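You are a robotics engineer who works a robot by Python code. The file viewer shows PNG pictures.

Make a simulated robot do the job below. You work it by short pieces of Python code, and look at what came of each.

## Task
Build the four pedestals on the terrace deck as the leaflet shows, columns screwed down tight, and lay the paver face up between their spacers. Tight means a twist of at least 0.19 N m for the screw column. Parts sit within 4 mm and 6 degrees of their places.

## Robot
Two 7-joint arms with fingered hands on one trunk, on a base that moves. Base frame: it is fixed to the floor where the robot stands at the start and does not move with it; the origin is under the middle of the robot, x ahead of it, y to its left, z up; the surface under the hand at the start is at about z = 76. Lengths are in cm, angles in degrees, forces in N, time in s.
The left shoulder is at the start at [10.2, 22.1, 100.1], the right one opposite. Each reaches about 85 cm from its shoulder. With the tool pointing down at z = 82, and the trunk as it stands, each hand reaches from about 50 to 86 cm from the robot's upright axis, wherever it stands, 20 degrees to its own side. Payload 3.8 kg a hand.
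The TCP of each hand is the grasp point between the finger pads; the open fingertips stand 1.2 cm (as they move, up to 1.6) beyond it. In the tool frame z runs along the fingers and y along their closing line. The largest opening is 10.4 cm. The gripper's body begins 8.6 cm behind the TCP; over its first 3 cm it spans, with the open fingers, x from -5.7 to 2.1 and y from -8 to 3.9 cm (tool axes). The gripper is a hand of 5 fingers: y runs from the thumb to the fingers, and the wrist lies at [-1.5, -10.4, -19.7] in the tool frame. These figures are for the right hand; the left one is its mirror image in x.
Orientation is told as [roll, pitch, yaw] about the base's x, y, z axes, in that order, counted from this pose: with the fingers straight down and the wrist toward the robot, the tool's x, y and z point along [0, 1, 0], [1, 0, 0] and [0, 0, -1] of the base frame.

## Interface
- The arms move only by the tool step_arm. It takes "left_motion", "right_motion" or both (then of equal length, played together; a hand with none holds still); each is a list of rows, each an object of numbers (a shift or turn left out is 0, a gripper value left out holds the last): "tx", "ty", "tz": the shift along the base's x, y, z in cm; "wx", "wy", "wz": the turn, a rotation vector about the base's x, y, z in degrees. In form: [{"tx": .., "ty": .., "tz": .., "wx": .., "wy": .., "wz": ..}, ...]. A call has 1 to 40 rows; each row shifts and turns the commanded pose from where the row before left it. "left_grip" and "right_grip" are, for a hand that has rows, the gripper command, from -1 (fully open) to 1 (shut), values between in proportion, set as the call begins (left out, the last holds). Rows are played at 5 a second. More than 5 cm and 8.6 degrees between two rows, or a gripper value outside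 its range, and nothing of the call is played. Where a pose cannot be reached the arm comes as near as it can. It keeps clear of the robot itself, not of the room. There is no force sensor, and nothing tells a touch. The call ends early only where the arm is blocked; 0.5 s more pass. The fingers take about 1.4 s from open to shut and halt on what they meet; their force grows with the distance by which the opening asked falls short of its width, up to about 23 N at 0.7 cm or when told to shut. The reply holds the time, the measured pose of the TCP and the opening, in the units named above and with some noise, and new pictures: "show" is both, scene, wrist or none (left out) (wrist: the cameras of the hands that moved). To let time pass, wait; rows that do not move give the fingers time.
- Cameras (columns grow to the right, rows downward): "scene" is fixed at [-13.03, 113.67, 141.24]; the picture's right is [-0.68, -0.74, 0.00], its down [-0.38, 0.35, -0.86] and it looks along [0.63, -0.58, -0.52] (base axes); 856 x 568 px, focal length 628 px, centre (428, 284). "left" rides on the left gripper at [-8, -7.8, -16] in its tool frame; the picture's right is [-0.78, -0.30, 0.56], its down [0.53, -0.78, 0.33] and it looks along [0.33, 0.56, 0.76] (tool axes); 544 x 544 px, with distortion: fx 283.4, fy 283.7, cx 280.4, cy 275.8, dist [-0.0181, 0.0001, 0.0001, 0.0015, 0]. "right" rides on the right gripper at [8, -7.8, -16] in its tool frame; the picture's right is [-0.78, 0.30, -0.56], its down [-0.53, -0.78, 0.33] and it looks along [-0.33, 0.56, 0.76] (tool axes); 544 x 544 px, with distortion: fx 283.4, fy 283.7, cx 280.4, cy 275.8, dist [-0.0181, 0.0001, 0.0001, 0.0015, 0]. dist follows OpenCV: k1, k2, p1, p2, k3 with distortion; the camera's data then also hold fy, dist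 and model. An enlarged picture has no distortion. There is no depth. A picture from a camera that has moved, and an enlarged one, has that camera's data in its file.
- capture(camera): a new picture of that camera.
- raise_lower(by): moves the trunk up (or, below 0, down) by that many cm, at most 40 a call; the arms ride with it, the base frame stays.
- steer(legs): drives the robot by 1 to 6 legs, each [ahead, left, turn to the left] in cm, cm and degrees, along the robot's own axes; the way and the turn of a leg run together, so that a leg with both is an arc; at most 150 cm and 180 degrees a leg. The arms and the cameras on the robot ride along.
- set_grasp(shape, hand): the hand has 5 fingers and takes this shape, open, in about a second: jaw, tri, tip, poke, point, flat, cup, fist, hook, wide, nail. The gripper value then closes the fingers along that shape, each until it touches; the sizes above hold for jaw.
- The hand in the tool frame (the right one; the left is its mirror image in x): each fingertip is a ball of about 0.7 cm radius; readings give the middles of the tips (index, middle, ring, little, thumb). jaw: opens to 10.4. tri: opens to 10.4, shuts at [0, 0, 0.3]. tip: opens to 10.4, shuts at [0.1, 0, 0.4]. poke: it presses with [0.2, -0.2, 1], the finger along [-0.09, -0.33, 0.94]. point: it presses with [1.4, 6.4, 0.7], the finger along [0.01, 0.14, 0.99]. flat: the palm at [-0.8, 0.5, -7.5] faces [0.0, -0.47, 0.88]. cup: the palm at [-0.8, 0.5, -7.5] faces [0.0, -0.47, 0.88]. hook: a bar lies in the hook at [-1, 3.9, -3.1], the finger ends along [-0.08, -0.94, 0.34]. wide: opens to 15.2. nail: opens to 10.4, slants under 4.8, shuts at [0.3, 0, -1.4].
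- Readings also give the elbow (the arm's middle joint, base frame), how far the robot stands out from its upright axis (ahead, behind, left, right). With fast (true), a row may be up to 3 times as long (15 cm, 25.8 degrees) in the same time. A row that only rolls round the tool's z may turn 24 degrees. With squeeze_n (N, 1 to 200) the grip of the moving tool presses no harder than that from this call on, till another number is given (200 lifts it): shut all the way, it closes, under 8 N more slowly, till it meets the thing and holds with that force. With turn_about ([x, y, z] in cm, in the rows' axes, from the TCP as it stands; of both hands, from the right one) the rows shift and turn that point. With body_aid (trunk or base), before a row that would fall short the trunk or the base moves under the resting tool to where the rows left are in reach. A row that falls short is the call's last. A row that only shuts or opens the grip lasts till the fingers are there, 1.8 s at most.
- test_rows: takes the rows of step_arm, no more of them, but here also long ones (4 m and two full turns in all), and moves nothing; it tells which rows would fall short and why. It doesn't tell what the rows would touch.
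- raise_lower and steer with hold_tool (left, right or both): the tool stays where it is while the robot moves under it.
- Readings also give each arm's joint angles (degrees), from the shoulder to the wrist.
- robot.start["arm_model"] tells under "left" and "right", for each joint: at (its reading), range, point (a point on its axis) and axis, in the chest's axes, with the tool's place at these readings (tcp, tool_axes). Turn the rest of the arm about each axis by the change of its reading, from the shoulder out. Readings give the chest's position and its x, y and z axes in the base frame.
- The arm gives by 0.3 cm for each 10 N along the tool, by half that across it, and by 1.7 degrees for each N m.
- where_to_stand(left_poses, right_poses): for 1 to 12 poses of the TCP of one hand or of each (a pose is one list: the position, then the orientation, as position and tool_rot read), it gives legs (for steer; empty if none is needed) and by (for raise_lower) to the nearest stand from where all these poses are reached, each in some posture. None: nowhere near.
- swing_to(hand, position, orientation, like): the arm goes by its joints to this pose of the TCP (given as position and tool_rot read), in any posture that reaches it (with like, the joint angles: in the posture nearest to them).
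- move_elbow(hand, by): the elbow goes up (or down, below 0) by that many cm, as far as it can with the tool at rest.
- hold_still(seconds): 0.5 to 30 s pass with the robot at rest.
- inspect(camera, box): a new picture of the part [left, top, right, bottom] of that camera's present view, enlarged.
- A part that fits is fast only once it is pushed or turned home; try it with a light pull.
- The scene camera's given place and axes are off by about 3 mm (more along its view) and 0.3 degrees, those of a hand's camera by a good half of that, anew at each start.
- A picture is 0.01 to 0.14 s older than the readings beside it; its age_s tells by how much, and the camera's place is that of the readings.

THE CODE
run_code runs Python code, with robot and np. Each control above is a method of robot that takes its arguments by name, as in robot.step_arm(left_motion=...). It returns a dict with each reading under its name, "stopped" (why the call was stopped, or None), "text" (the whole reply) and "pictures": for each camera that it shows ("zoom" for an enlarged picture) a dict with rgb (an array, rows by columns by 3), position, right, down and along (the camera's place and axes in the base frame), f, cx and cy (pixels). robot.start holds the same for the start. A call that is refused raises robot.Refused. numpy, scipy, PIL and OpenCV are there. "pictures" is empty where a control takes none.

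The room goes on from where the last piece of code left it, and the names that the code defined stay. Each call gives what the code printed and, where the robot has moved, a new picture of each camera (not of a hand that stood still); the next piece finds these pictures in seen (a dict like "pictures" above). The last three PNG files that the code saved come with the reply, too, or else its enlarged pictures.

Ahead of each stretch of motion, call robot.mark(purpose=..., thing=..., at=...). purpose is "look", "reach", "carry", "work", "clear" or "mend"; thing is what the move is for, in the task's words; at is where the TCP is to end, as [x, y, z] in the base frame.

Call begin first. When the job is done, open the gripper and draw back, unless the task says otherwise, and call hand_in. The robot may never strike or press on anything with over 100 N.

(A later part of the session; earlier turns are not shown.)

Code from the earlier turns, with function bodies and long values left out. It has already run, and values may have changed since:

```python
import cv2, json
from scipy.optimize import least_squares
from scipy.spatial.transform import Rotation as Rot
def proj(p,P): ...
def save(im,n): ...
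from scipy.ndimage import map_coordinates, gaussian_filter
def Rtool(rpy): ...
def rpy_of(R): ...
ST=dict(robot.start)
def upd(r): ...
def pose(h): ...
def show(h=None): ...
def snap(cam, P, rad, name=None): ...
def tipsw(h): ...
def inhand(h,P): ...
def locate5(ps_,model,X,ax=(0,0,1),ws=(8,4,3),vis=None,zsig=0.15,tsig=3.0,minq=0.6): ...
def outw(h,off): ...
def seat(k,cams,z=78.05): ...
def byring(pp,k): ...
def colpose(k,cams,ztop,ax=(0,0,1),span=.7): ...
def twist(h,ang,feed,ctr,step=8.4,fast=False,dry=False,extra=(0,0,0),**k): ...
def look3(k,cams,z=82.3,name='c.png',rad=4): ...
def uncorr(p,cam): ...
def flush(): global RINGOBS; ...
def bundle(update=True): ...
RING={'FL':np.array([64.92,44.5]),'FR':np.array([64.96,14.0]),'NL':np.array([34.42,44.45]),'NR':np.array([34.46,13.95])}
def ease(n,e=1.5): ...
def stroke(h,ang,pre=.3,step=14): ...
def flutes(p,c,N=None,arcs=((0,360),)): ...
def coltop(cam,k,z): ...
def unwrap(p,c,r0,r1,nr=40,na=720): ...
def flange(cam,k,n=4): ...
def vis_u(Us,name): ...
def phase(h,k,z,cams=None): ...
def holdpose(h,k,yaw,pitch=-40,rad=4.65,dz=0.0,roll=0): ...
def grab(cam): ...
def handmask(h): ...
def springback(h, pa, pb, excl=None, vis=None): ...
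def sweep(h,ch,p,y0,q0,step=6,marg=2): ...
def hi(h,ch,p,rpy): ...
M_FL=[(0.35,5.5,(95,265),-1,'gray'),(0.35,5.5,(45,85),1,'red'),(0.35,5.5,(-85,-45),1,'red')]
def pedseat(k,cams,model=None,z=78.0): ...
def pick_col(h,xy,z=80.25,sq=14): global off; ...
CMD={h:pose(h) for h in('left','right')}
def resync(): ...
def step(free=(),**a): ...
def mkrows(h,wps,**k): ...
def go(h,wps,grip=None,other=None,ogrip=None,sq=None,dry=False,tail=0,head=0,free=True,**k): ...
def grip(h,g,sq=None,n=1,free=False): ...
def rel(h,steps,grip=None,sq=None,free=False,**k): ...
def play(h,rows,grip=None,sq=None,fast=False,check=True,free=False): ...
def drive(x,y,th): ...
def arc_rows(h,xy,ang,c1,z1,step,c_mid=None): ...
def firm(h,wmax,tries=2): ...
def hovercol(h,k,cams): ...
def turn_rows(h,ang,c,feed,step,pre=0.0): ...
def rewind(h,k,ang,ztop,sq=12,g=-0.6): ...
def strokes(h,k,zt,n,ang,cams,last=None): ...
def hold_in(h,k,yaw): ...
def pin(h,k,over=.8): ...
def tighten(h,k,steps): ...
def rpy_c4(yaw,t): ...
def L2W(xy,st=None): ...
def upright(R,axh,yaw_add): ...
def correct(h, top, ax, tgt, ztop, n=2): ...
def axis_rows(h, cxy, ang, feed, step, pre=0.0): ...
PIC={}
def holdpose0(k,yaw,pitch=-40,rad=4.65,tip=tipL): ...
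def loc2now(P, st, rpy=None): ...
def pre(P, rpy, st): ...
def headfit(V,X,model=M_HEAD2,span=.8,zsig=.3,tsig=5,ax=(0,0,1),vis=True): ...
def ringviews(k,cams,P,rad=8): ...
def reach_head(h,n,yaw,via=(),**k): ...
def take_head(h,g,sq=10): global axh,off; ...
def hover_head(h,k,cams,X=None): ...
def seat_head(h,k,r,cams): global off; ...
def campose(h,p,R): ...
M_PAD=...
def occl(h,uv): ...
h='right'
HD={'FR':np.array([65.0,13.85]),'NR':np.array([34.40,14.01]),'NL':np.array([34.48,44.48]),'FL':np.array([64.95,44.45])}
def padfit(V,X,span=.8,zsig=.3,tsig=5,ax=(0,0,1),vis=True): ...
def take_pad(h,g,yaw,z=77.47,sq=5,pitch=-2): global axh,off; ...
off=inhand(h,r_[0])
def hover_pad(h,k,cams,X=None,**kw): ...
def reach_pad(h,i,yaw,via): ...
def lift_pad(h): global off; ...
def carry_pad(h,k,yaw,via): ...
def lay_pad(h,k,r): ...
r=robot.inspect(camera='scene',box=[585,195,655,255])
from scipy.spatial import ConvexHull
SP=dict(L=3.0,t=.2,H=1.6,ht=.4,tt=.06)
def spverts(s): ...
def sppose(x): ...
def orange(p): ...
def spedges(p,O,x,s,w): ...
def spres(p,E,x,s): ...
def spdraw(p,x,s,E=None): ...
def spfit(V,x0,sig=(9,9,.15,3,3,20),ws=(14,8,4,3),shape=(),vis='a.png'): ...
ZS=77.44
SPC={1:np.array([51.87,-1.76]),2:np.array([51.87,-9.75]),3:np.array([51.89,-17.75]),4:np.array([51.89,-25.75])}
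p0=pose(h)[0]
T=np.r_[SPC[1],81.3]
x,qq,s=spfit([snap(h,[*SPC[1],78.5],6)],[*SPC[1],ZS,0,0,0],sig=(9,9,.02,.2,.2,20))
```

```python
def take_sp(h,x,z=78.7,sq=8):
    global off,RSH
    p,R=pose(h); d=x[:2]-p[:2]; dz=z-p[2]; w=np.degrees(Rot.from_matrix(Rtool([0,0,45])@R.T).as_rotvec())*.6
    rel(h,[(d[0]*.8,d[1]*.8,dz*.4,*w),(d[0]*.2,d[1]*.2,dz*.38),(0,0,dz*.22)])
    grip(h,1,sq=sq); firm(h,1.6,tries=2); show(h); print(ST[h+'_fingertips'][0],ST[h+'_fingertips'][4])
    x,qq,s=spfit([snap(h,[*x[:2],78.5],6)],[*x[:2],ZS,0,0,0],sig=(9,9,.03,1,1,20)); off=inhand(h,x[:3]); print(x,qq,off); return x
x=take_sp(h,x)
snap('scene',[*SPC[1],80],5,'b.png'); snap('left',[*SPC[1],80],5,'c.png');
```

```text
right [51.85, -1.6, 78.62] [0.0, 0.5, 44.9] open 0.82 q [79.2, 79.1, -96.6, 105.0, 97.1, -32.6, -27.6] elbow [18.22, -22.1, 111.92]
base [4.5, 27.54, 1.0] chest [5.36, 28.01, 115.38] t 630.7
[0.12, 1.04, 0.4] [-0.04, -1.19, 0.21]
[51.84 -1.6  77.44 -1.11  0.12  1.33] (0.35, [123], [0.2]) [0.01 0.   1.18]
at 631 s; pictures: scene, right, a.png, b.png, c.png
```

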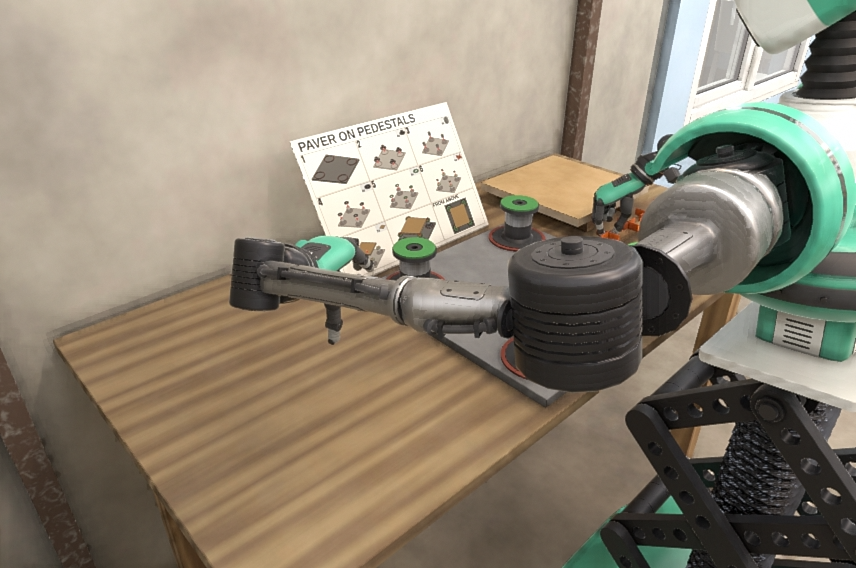

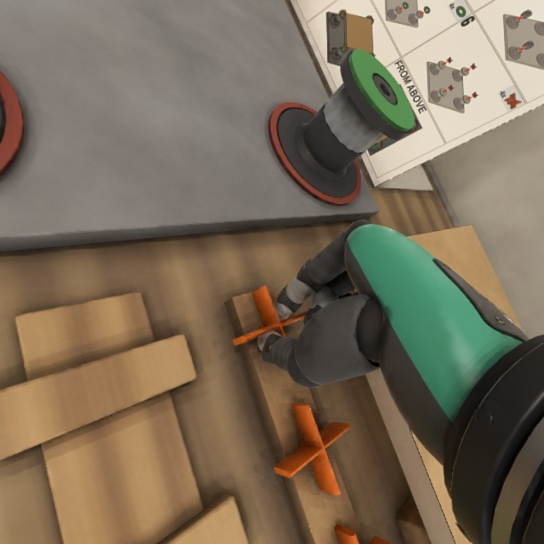

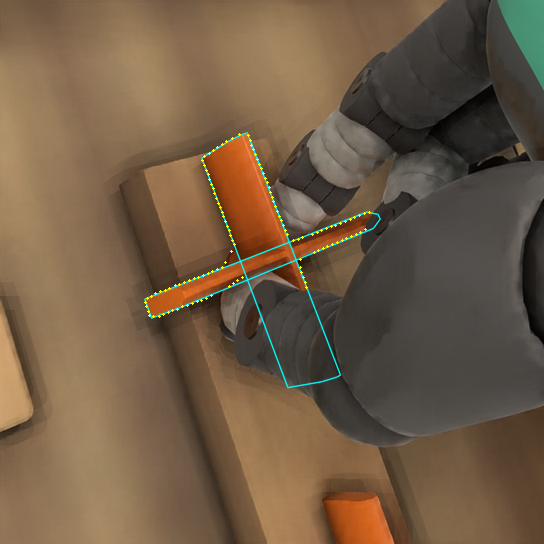

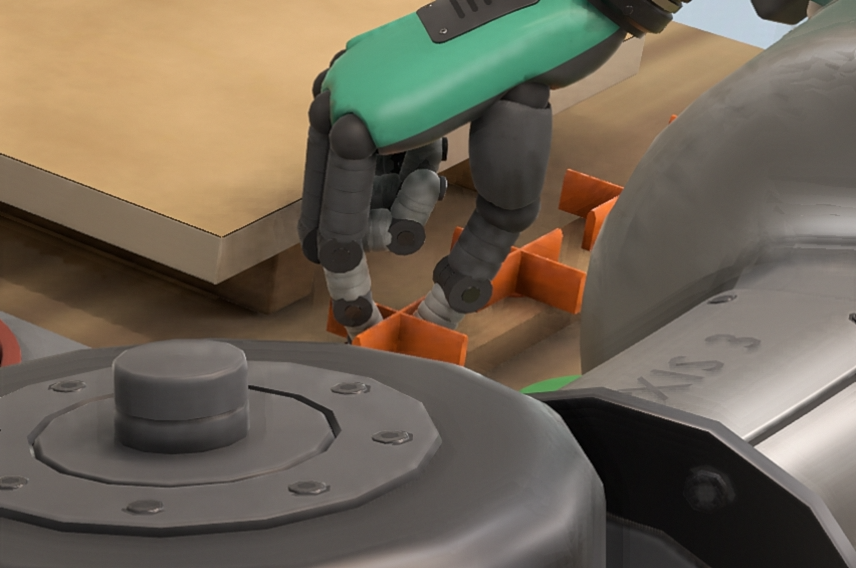

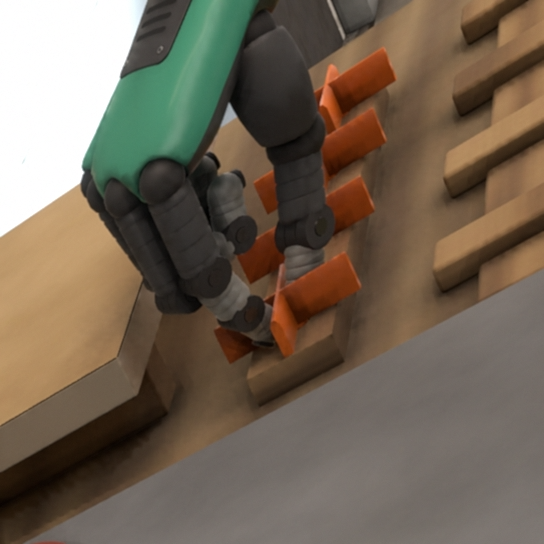

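```python
robot.mark(purpose='carry',thing='spacer, to the far right pedestal',at=[65,13.9,87.8])
rel(h,[(0,0,.4),(0,0,.6),(0,0,.8),(0,0,.8)]); show(h)
X=outw(h,off); V=[snap(h,X+[0,0,1],6),snap('left',X+[0,0,1],5)]
x,qq,s=spfit(V,[*X,0,0,1],sig=(9,9,.3,8,8,20),ws=(18,10,6,3)); print(x,qq,inhand(h,x[:3]))
snap('scene',X,5,'b.png');
```

```text
right [51.76, -1.66, 81.27] [0.1, 0.4, 45.0] open 0.81 q [80.9, 81.2, -94.5, 107.5, 97.1, -36.0, -26.3] elbow [17.2, -22.39, 112.33]
base [4.5, 27.54, 1.0] chest [5.38, 28.01, 115.38] t 632.0
[51.67 -1.72 80.12 -2.16  0.27  1.55] (0.31, [118, 33], [-0.3, 0.6]) [ 0.02 -0.1   1.15]
at 632 s; pictures: scene, right, a.png, b.png
```

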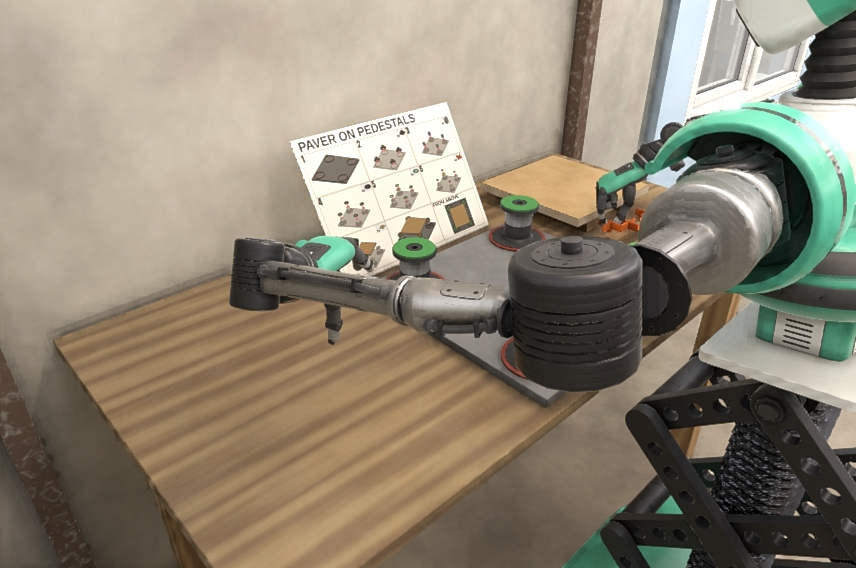

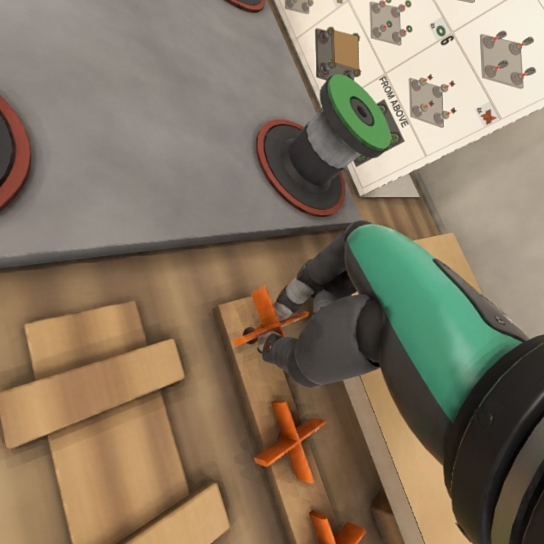

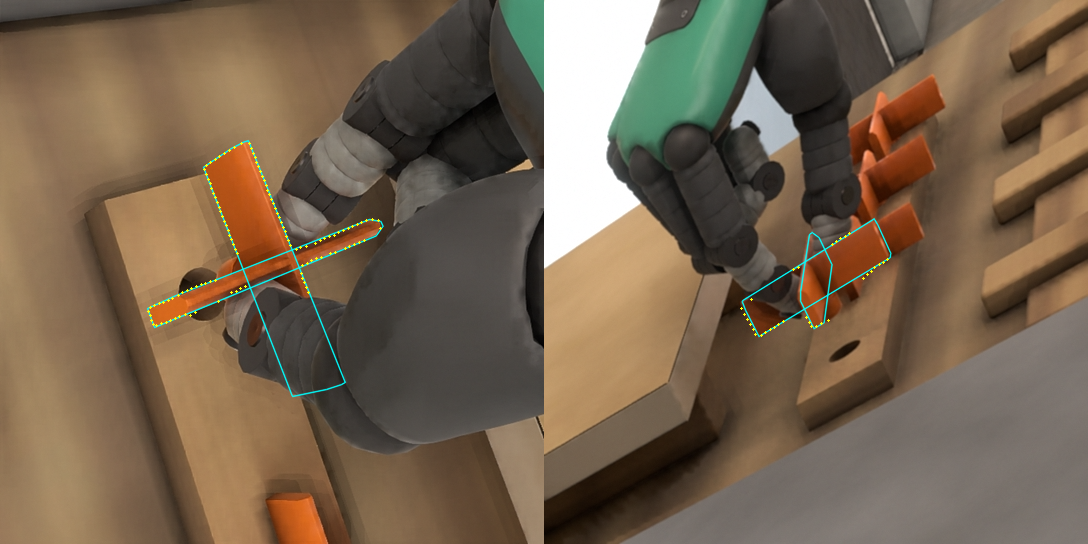

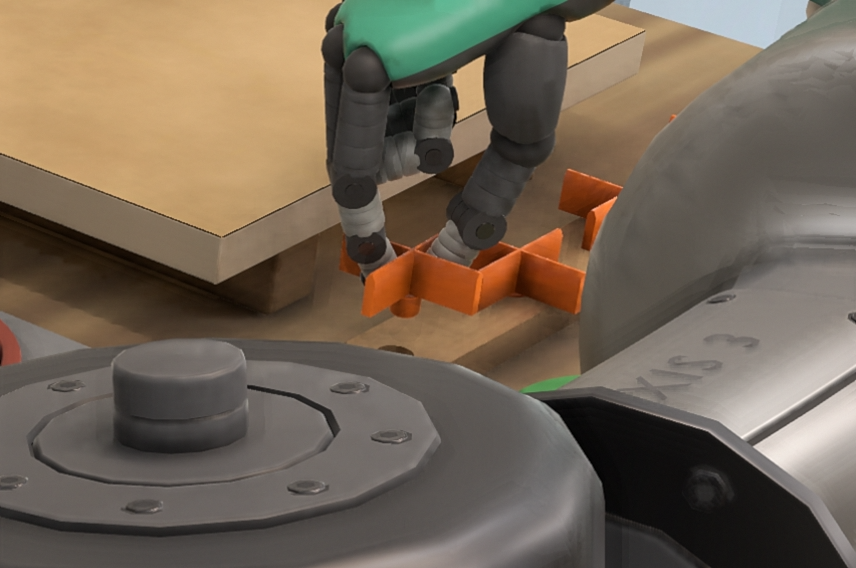

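```python
M_TOP=[(0.23,0.68,(100,260),1,'gray'),(0.23,0.68,(-70,70),1,'gray'),(-0.8,4.19,(105,255),0,'gray'),(0,4.19,(105,255),0,'gray')]
def holepos(k,cams,vis=None):
    V=ringviews(k,cams,np.r_[RING[k],83],8)
    r=locate5(V,M_TOP[:3],np.r_[HD[k],86.2],zsig=.05,tsig=.2,ws=(6,4,3),vis=vis); print(k,'hole',r[0],r[2:]); return r[0][:2]
def sp_goal(h,x,xy,z,yaw):
    # hand pose that puts the held spacer (pose x) at xy,z with the given turn
    p,R=pose(h); c,Rs=sppose(x); Rc=Rot.from_euler('z',yaw,degrees=True).as_matrix()@Rs.T
    return np.r_[xy,z]+Rc@(p-c),Rc@R
def hover_sp(h,k,z,yaw,cams=('right','left'),ws=(16,9,5,3)):
    X=np.r_[HD[k],z]; V=ringviews(k,cams,X-[0,0,3],8)
    x,qq,s=spfit(V,[*X,0,0,yaw],sig=(9,9,1,8,8,20),ws=ws); print(x,qq,'err',x[:2]-HD[k],'inhand',inhand(h,x[:3])); return x
HD['FR']=holepos('FR',['right','left','scene'],'c.png')
T,Rg=sp_goal(h,x,HD['FR'],88.2,0); p0=pose(h)[0]
go(h,[(p0+[0,0,6],None),(p0+[4,5,11],None),(T+[-1.5,-2,2.2],Rg),(T+[0,0,1],None),(T,None)],blend=3); show(h)
x=hover_sp(h,'FR',88.2,0,('right','left','scene'))
```

```text
right ring [-0.06  0.03] (0.26, 78)
left ring [ 0.12 -0.13] (0.22, 98)
scene ring [ 0.03 -0.01] (0.28, 75)
FR hole [65.02 13.88 86.23] (0.47, 404)
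right [64.81, 14.07, 89.62] [1.3, -1.0, 43.8] open 0.8 q [92.1, 48.1, -91.5, 86.9, 91.0, -46.2, -5.3] elbow [31.56, -13.12, 112.83]
base [4.5, 27.54, 1.0] chest [5.39, 27.94, 115.53] t 634.1
right ring [0.14 0.08] (0.22, 80)
left ring [ 0.14 -0.21] (0.23, 98)
scene ring [ 0.03 -0.01] (0.24, 70)
[64.86 14.03 88.42 -0.13  0.77  0.24] (0.47, [102, 44, 42], [0.3, -0.1, 0.2]) err [-0.16  0.15] inhand [-0.09 -0.01  1.2 ]
at 634 s; pictures: scene, right, c.png, a.png
```

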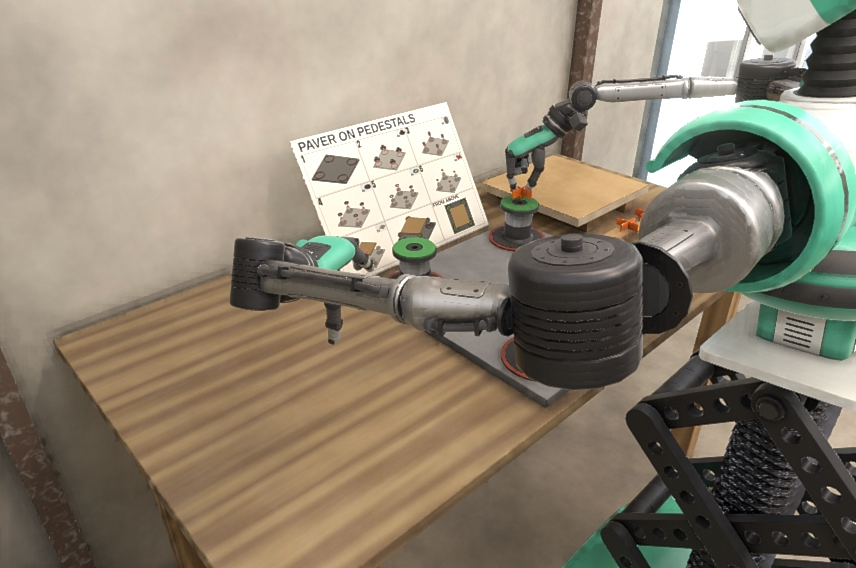

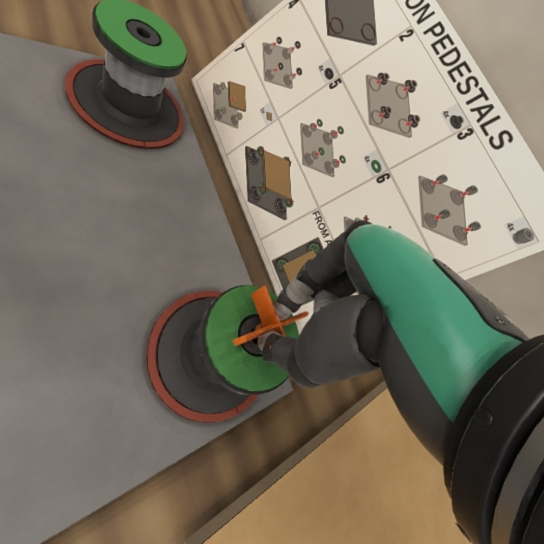

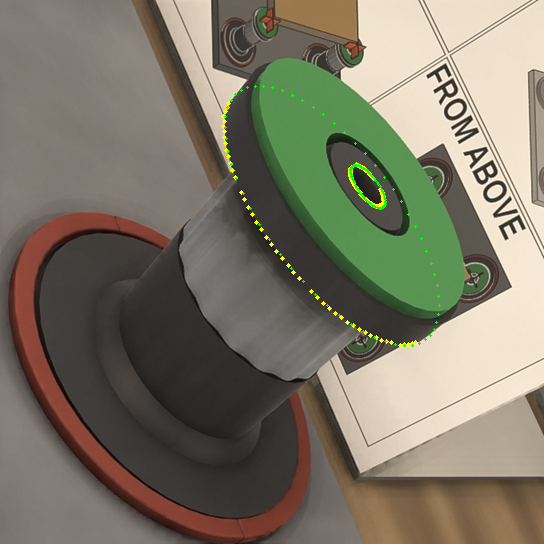

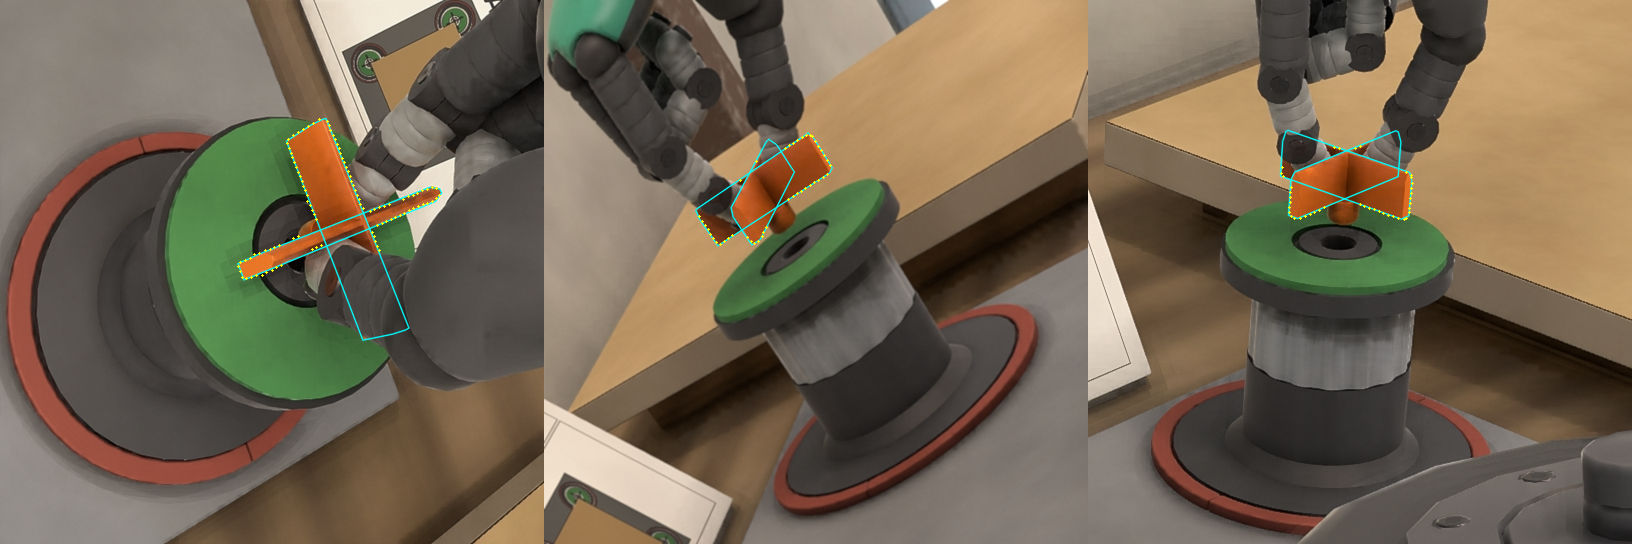

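```python
def sp_move(h,x,k,z,yaw,n=2):
    p,R=pose(h); T,Rg=sp_goal(h,x,HD[k],z,yaw); d=T-p; w=np.degrees(Rot.from_matrix(Rg@R.T).as_rotvec())
    rel(h,[(d[0],d[1],d[2]*.45,*w),(0,0,d[2]*.55)]); print('moved',d.round(2),w.round(1))
sp_move(h,x,'FR',87.7,0)
x=hover_sp(h,'FR',87.7,0,('right','left','scene'))
```

```text
moved [ 0.15 -0.15 -0.72] [ 0.1 -0.8 -0.2]
right ring [ 0.05 -0.05] (0.22, 77)
left ring [ 0.12 -0.16] (0.23, 99)
scene ring [ 0.03 -0.01] (0.25, 70)
[65.14 13.73 87.47  0.18  0.33 -1.47] (0.39, [95, 44, 43], [0.3, -0.1, 0.2]) err [ 0.12 -0.15] inhand [-0.02 -0.08  1.13]
at 635 s; pictures: scene, right, a.png
```

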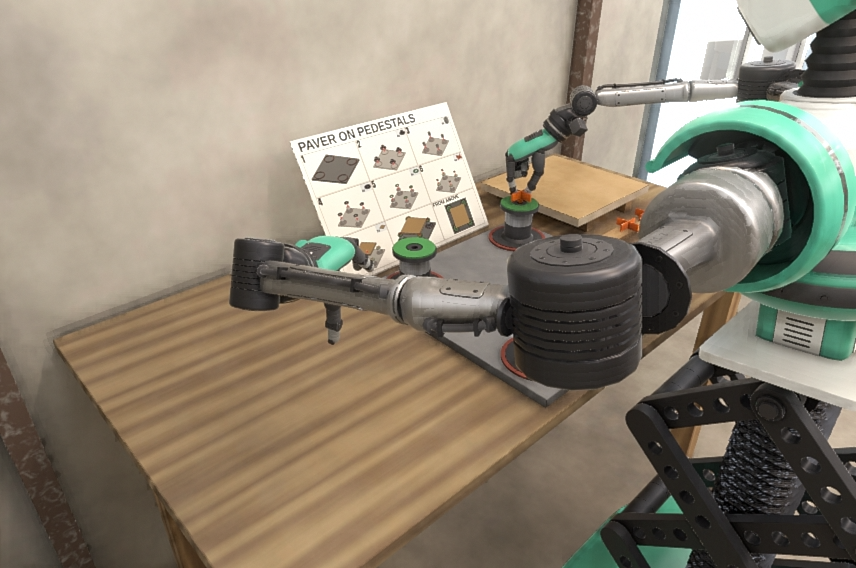

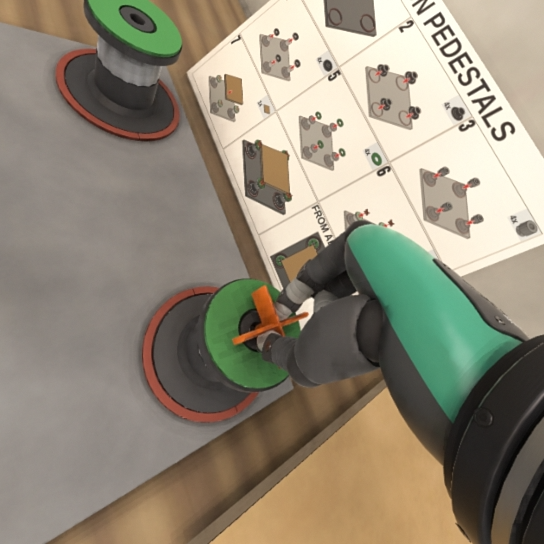

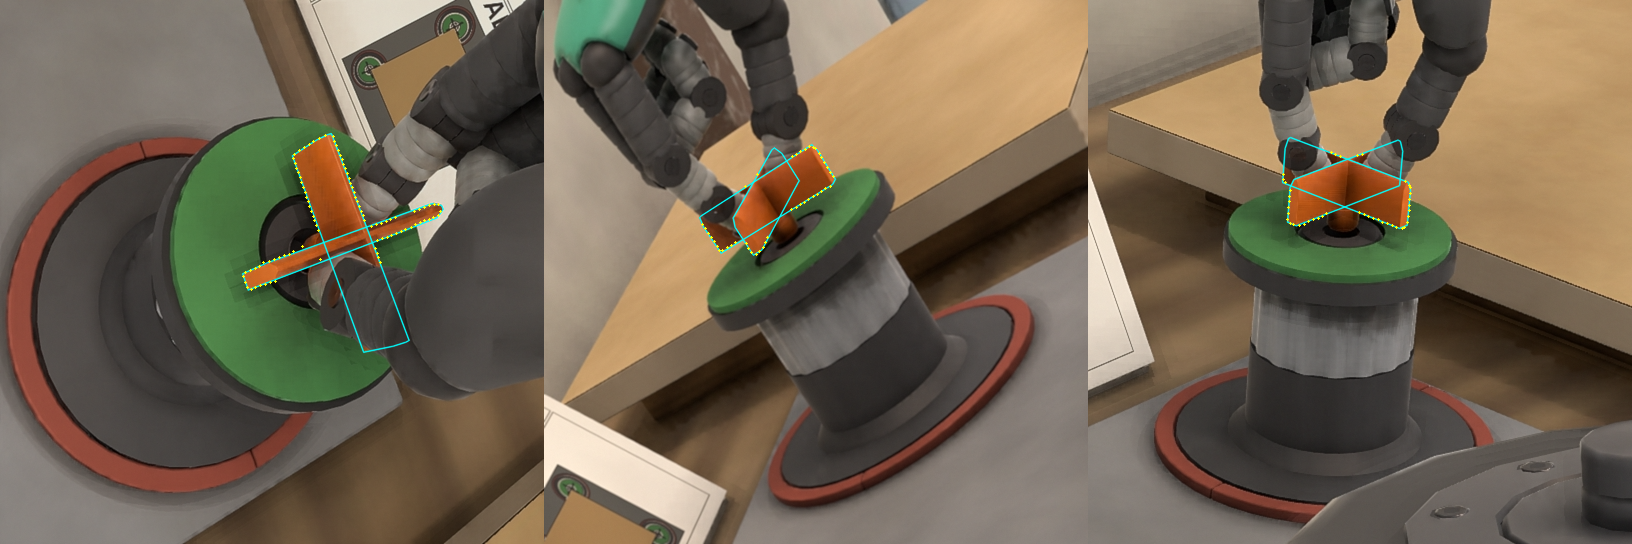

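```python
show(h); print(CMD[h][0],rpy_of(CMD[h][1]))
d=(HD['FR']-x[:2])*.75
rel(h,[(d[0],d[1],0,0,0,1.0),(0,0,-.25),(0,0,-.25)]); show(h)
x=hover_sp(h,'FR',87.0,0,('right','left','scene'))
```

```text
right [65.17, 13.76, 88.6] [0.8, -1.7, 43.3] open 0.8 q [91.0, 48.4, -91.7, 86.8, 89.8, -44.4, -5.2] elbow [31.31, -13.7, 112.24]
base [4.5, 27.54, 1.0] chest [5.42, 27.98, 115.53] t 635.0
[65.16 13.79 88.72] [ 0.97 -1.87 43.33]
right [65.2, 14.02, 88.15] [0.8, -1.7, 44.3] open 0.8 q [90.1, 47.9, -91.4, 85.9, 90.6, -44.1, -7.2] elbow [31.62, -13.29, 112.29]
base [4.5, 27.54, 1.0] chest [5.4, 27.99, 115.53] t 636.1
right ring [0.03 0.02] (0.24, 79)
left ring [ 0.15 -0.22] (0.24, 98)
scene ring [ 0.03 -0.01] (0.26, 71)
[65.12 13.91 86.91  1.68  2.37 -1.77] (0.45, [90, 41, 39], [0.4, 0.1, 0.4]) err [0.1  0.03] inhand [-0.05 -0.17  1.23]
at 636 s; pictures: scene, right, a.png
```

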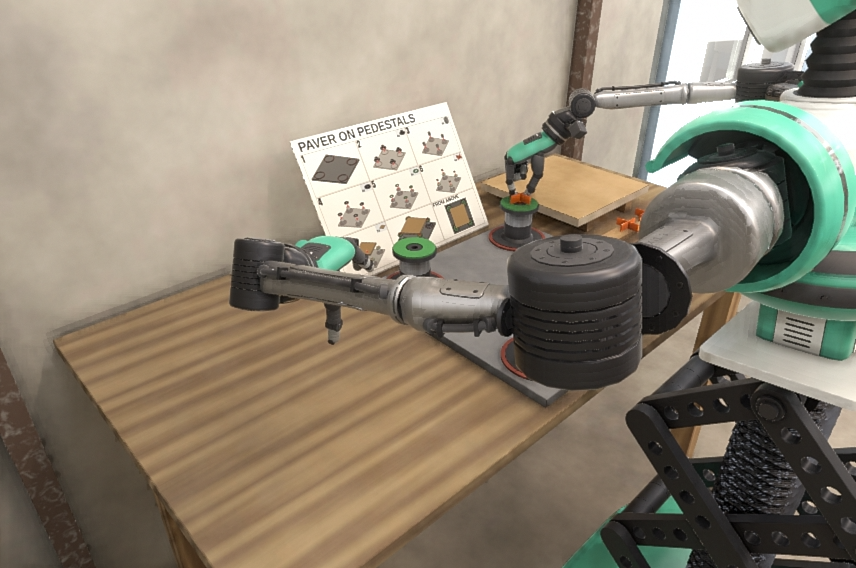

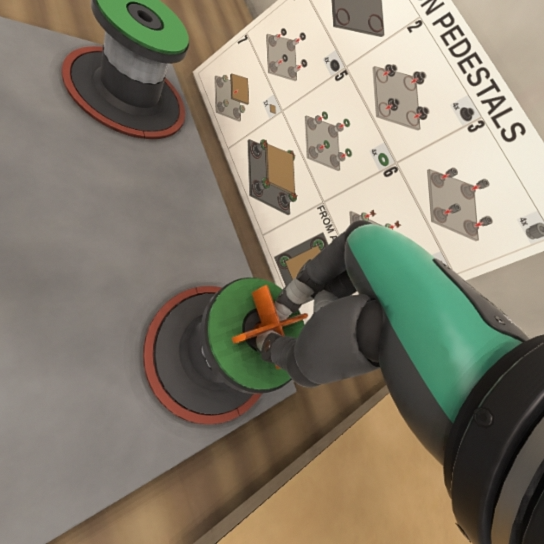

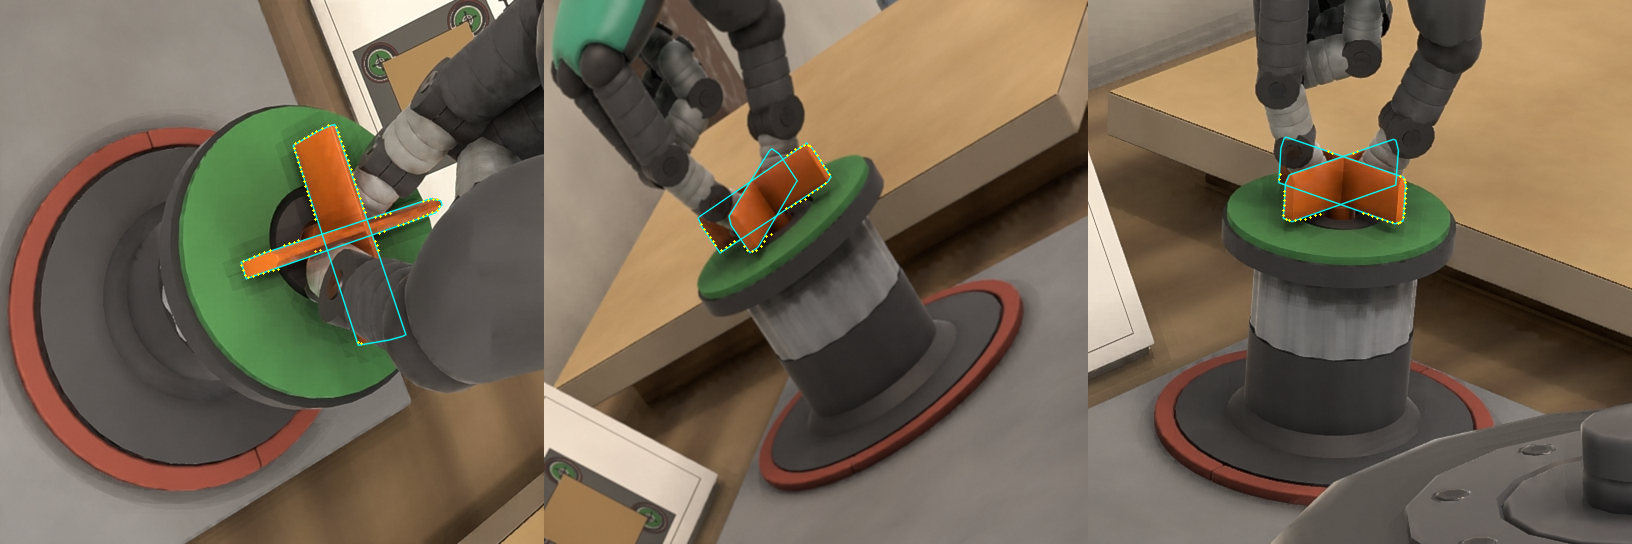

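```python
robot.mark(purpose='work',thing='spacer, pushing it home',at=[65.1,14.0,87.6])
rel(h,[(-.04,0,-.3,0,0,1.2),(0,0,-.3,0,0,1.0)]); show(h); print(ST['right_fingertips'][0],ST['right_fingertips'][4])
x=hover_sp(h,'FR',86.5,0,('right','left','scene'))
```

```text
right [65.22, 13.84, 87.79] [0.8, -1.9, 46.7] open 0.82 q [89.1, 47.6, -90.6, 84.6, 93.0, -44.3, -11.8] elbow [31.68, -13.13, 111.81]
base [4.5, 27.55, 1.0] chest [5.22, 27.96, 115.61] t 636.7
[0.12, 1.04, 0.4] [0.22, -1.16, 0.28]
right ring [0.09 0.08] (0.25, 75)
left ring [ 0.12 -0.17] (0.23, 98)
scene ring [ 0.03 -0.01] (0.27, 73)
[65.1  13.9  86.58  0.55  0.45 -0.71] (0.61, [81, 48, 45], [0.4, 0.3, 0.6]) err [0.08 0.02] inhand [ 0.11 -0.08  1.21]
at 637 s; pictures: scene, right, a.png
```

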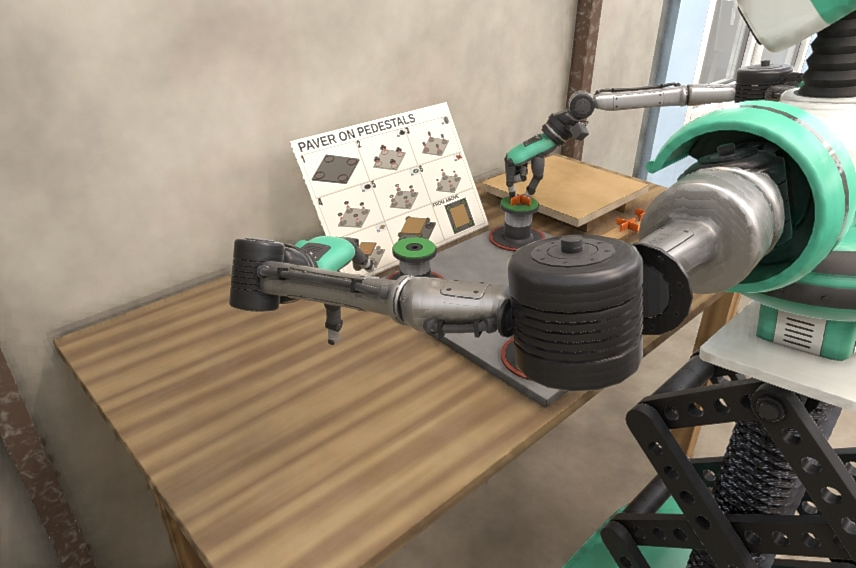

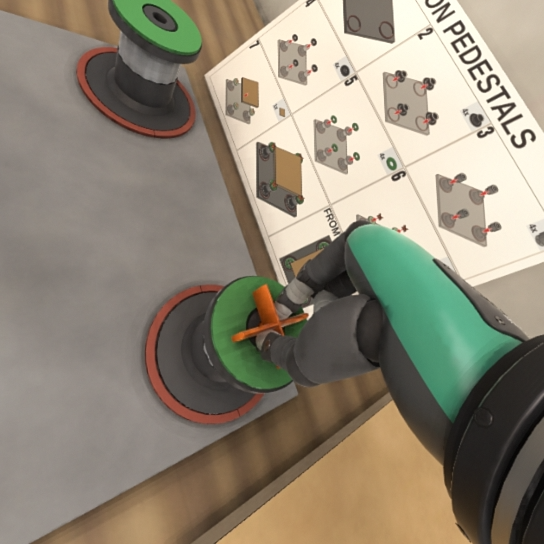

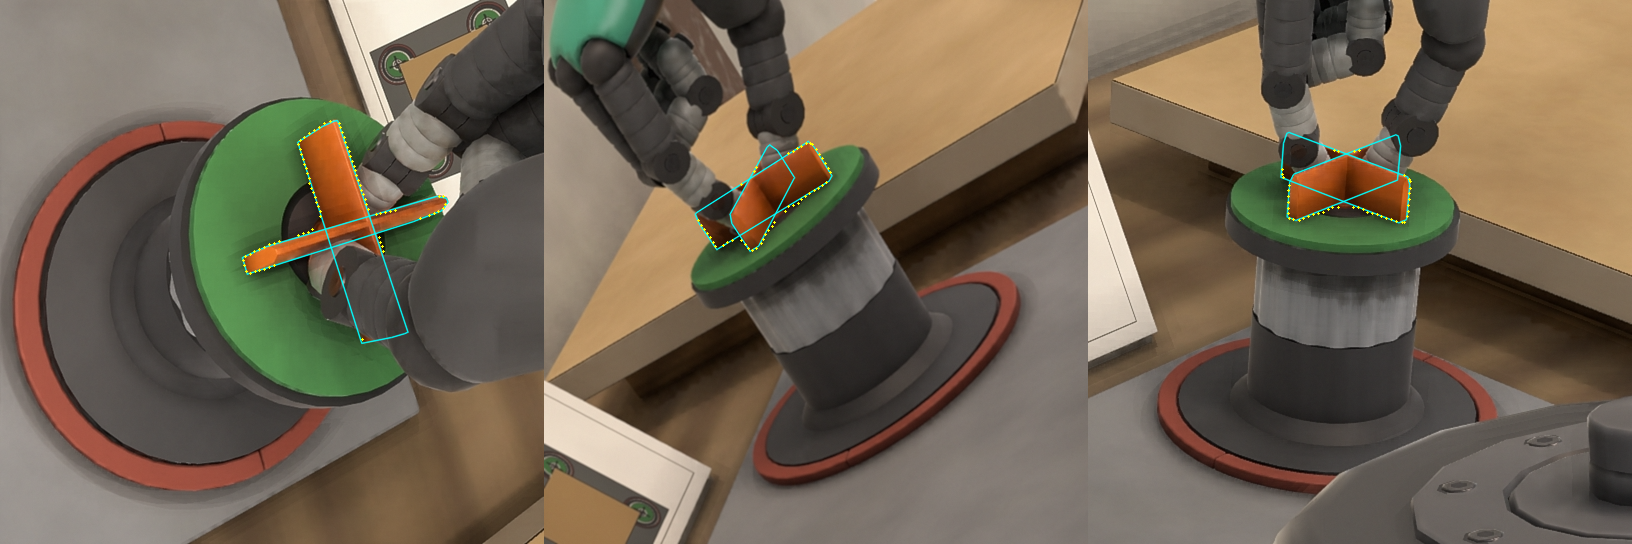

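```python
rel(h,[(0,0,-.18,0,0,.8)])
robot.mark(purpose='clear',thing='spacer',at=[65.1,13.9,92])
grip(h,.38,free=True); print(ST['right_opening'])
x=hover_sp(h,'FR',86.5,0,('right','left','scene'))
```

```text
3.44
right ring [ 0.15 -0.08] (0.22, 76)
left ring [ 0.13 -0.18] (0.25, 97)
scene ring [ 0.03 -0.01] (0.29, 70)
[64.85 13.88 86.57  0.08  0.47  2.64] (0.39, [89, 56, 65], [0.5, 0.2, 0.0]) err [-0.17  0.01] inhand [ 0.29 -0.41  0.95]
at 639 s; pictures: scene, right, a.png
```

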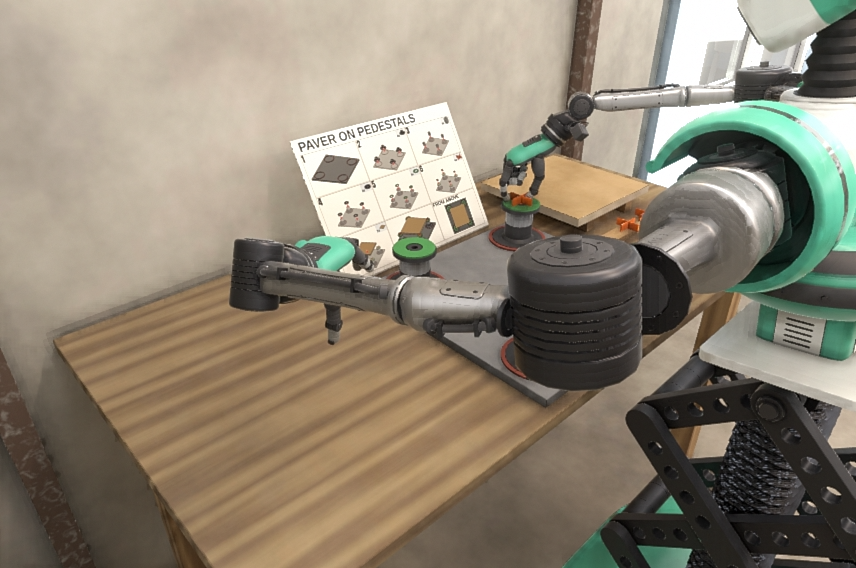

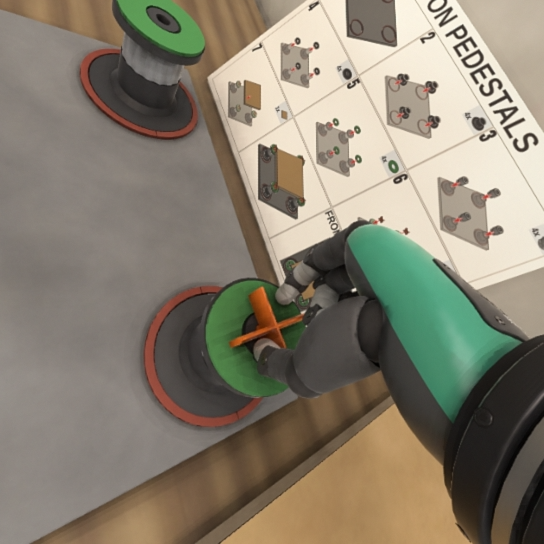

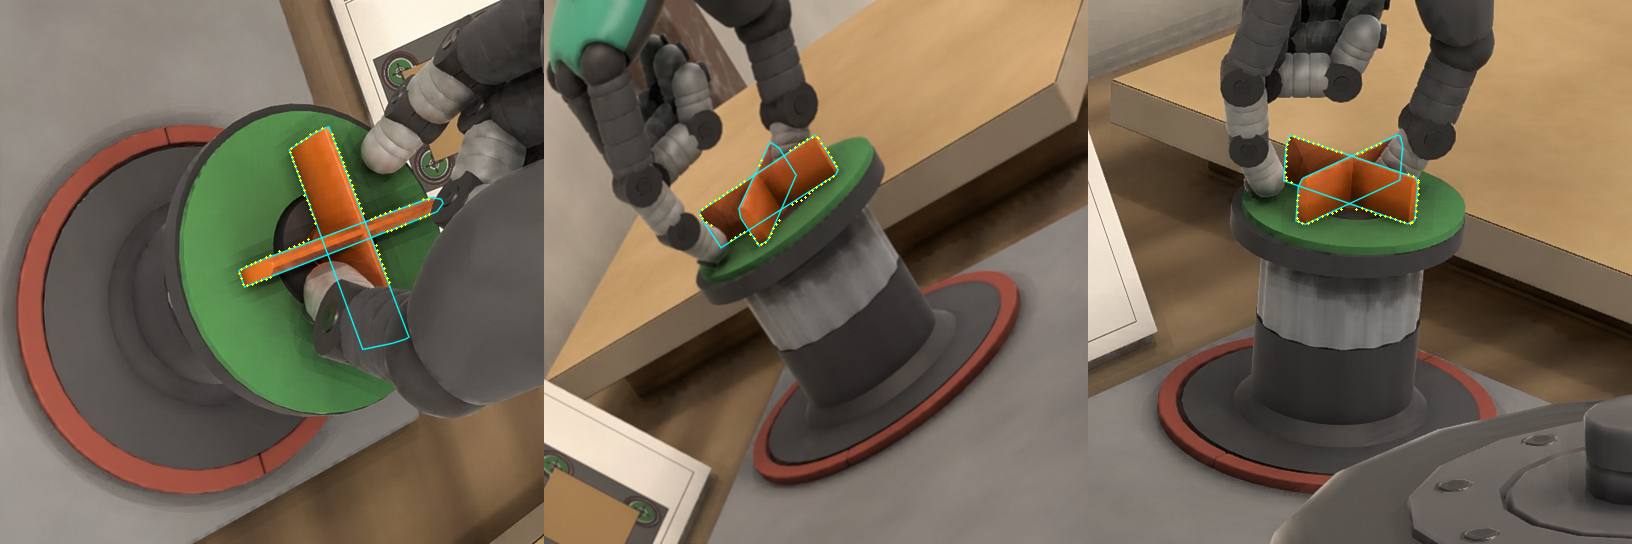

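```python
show(h); print(ST['right_fingertips'][0],ST['right_fingertips'][4],tipsw(h)[[0,4]])
V=ringviews('FR',['left','scene','right'],np.r_[RING['FR'],83],8)
M_ALL=M_FL+[(7.42,4.19,(105,255),0,'gray'),(8.52,4.0,(105,255),-1,'green'),(4.05,2.93,(120,240),-1,'gray')]
print(locate5(V,M_FL,[*RING['FR'],78.0],zsig=.05,tsig=.1,ws=(6,4,3)))
print(locate5(V,M_ALL[3:4],[*RING['FR'],78.0],zsig=.01,tsig=.01,ws=(8,4,3)))
r=locate5(V,M_PAD[:2],[*HD['FR'],86.52],zsig=.1,tsig=2,ws=(8,4,3)); print(r,np.degrees(r[1][:2]))
snap('scene',[*HD['FR'],84],6,'b.png'); snap('left',[*HD['FR'],85],5,'c.png');
```

```text
right [65.33, 13.96, 87.53] [0.7, -2.1, 47.3] open 3.44 q [88.7, 47.4, -90.2, 84.2, 93.6, -44.1, -13.2] elbow [31.62, -13.19, 111.6]
base [4.5, 27.55, 1.0] chest [5.27, 27.96, 115.6] t 639.0
[0.0, 2.56, 0.37] [0.1, -1.79, 0.2] [[67.07 15.85 87.25]
 [64.05 12.72 87.27]]
left ring [ 0.13 -0.17] (0.23, 97)
scene ring [ 0.03 -0.01] (0.26, 72)
right ring [ 0.15 -0.07] (0.25, 75)
(array([64.92, 13.93, 77.98]), array([-0.,  0.,  1.]), 0.26, 184)
(array([64.87, 13.88, 78.01]), array([-0., -0.,  1.]), 0.25, 138)
(array([64.74, 13.75, 86.53]), array([0., 0., 1.]), 0.23, 223) [0.01 0.  ]
at 639 s; pictures: b.png, c.png
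```

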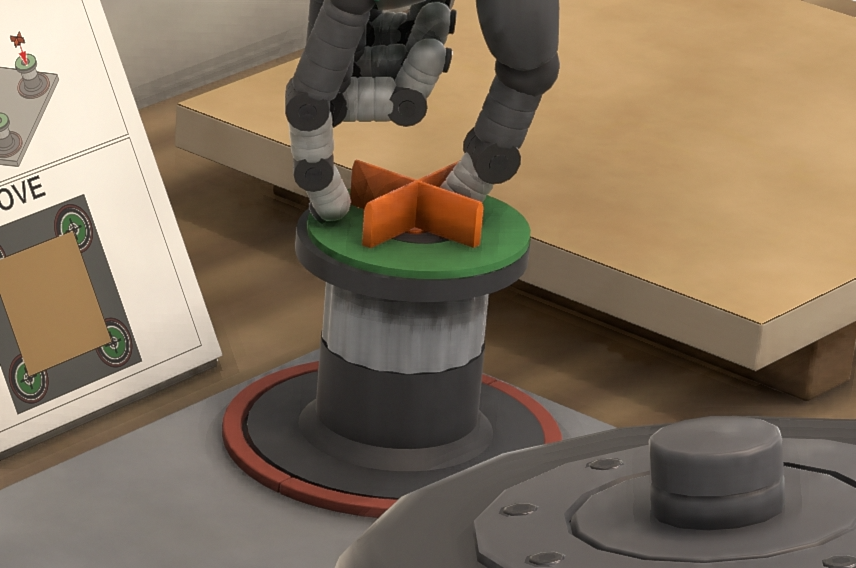

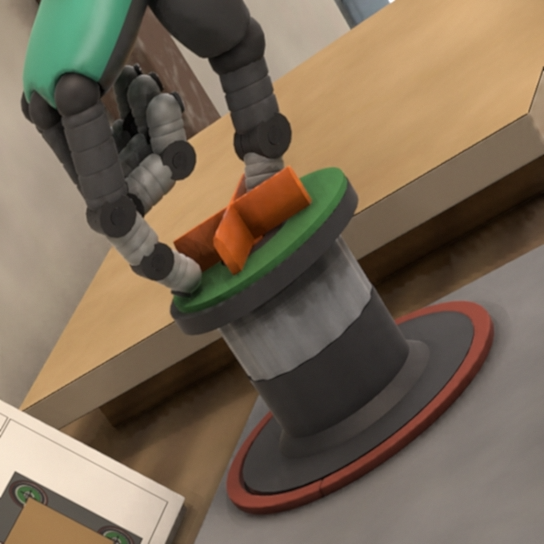

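```python
robot.mark(purpose='mend',thing='spacer',at=[65.1,13.9,87.9])
rel(h,[(0,0,.25),(-.2,-.07,.12,-.5,1.2,-2.5)])
grip(h,1,sq=6); firm(h,1.6); show(h); print(ST['right_fingertips'][0],ST['right_fingertips'][4],tipsw(h)[[0,4]])
x=hover_sp(h,'FR',86.55,0,('right','left','scene'))
```

```text
waited, opening 3.25
waited, opening 3.25
right [64.94, 13.75, 87.68] [1.2, -0.5, 44.8] open 3.25 q [89.7, 47.5, -91.0, 85.1, 91.5, -45.4, -8.4] elbow [31.48, -13.06, 111.94]
base [4.5, 27.54, 1.0] chest [5.34, 28.1, 115.46] t 646.0
[-0.06, 2.3, 0.46] [0.05, -2.43, 0.29] [[66.61 15.34 87.24]
 [63.18 12.08 87.37]]
right ring [0.07 0.06] (0.25, 76)
left ring [ 0.12 -0.15] (0.24, 97)
scene ring [ 0.03 -0.01] (0.29, 70)
[64.88 13.91 86.56  0.68  0.79  2.76] (0.53, [111, 46, 63], [0.6, 0.6, 0.7]) err [-0.14  0.03] inhand [0.13 0.06 1.12]
at 646 s; pictures: scene, right, a.png
```

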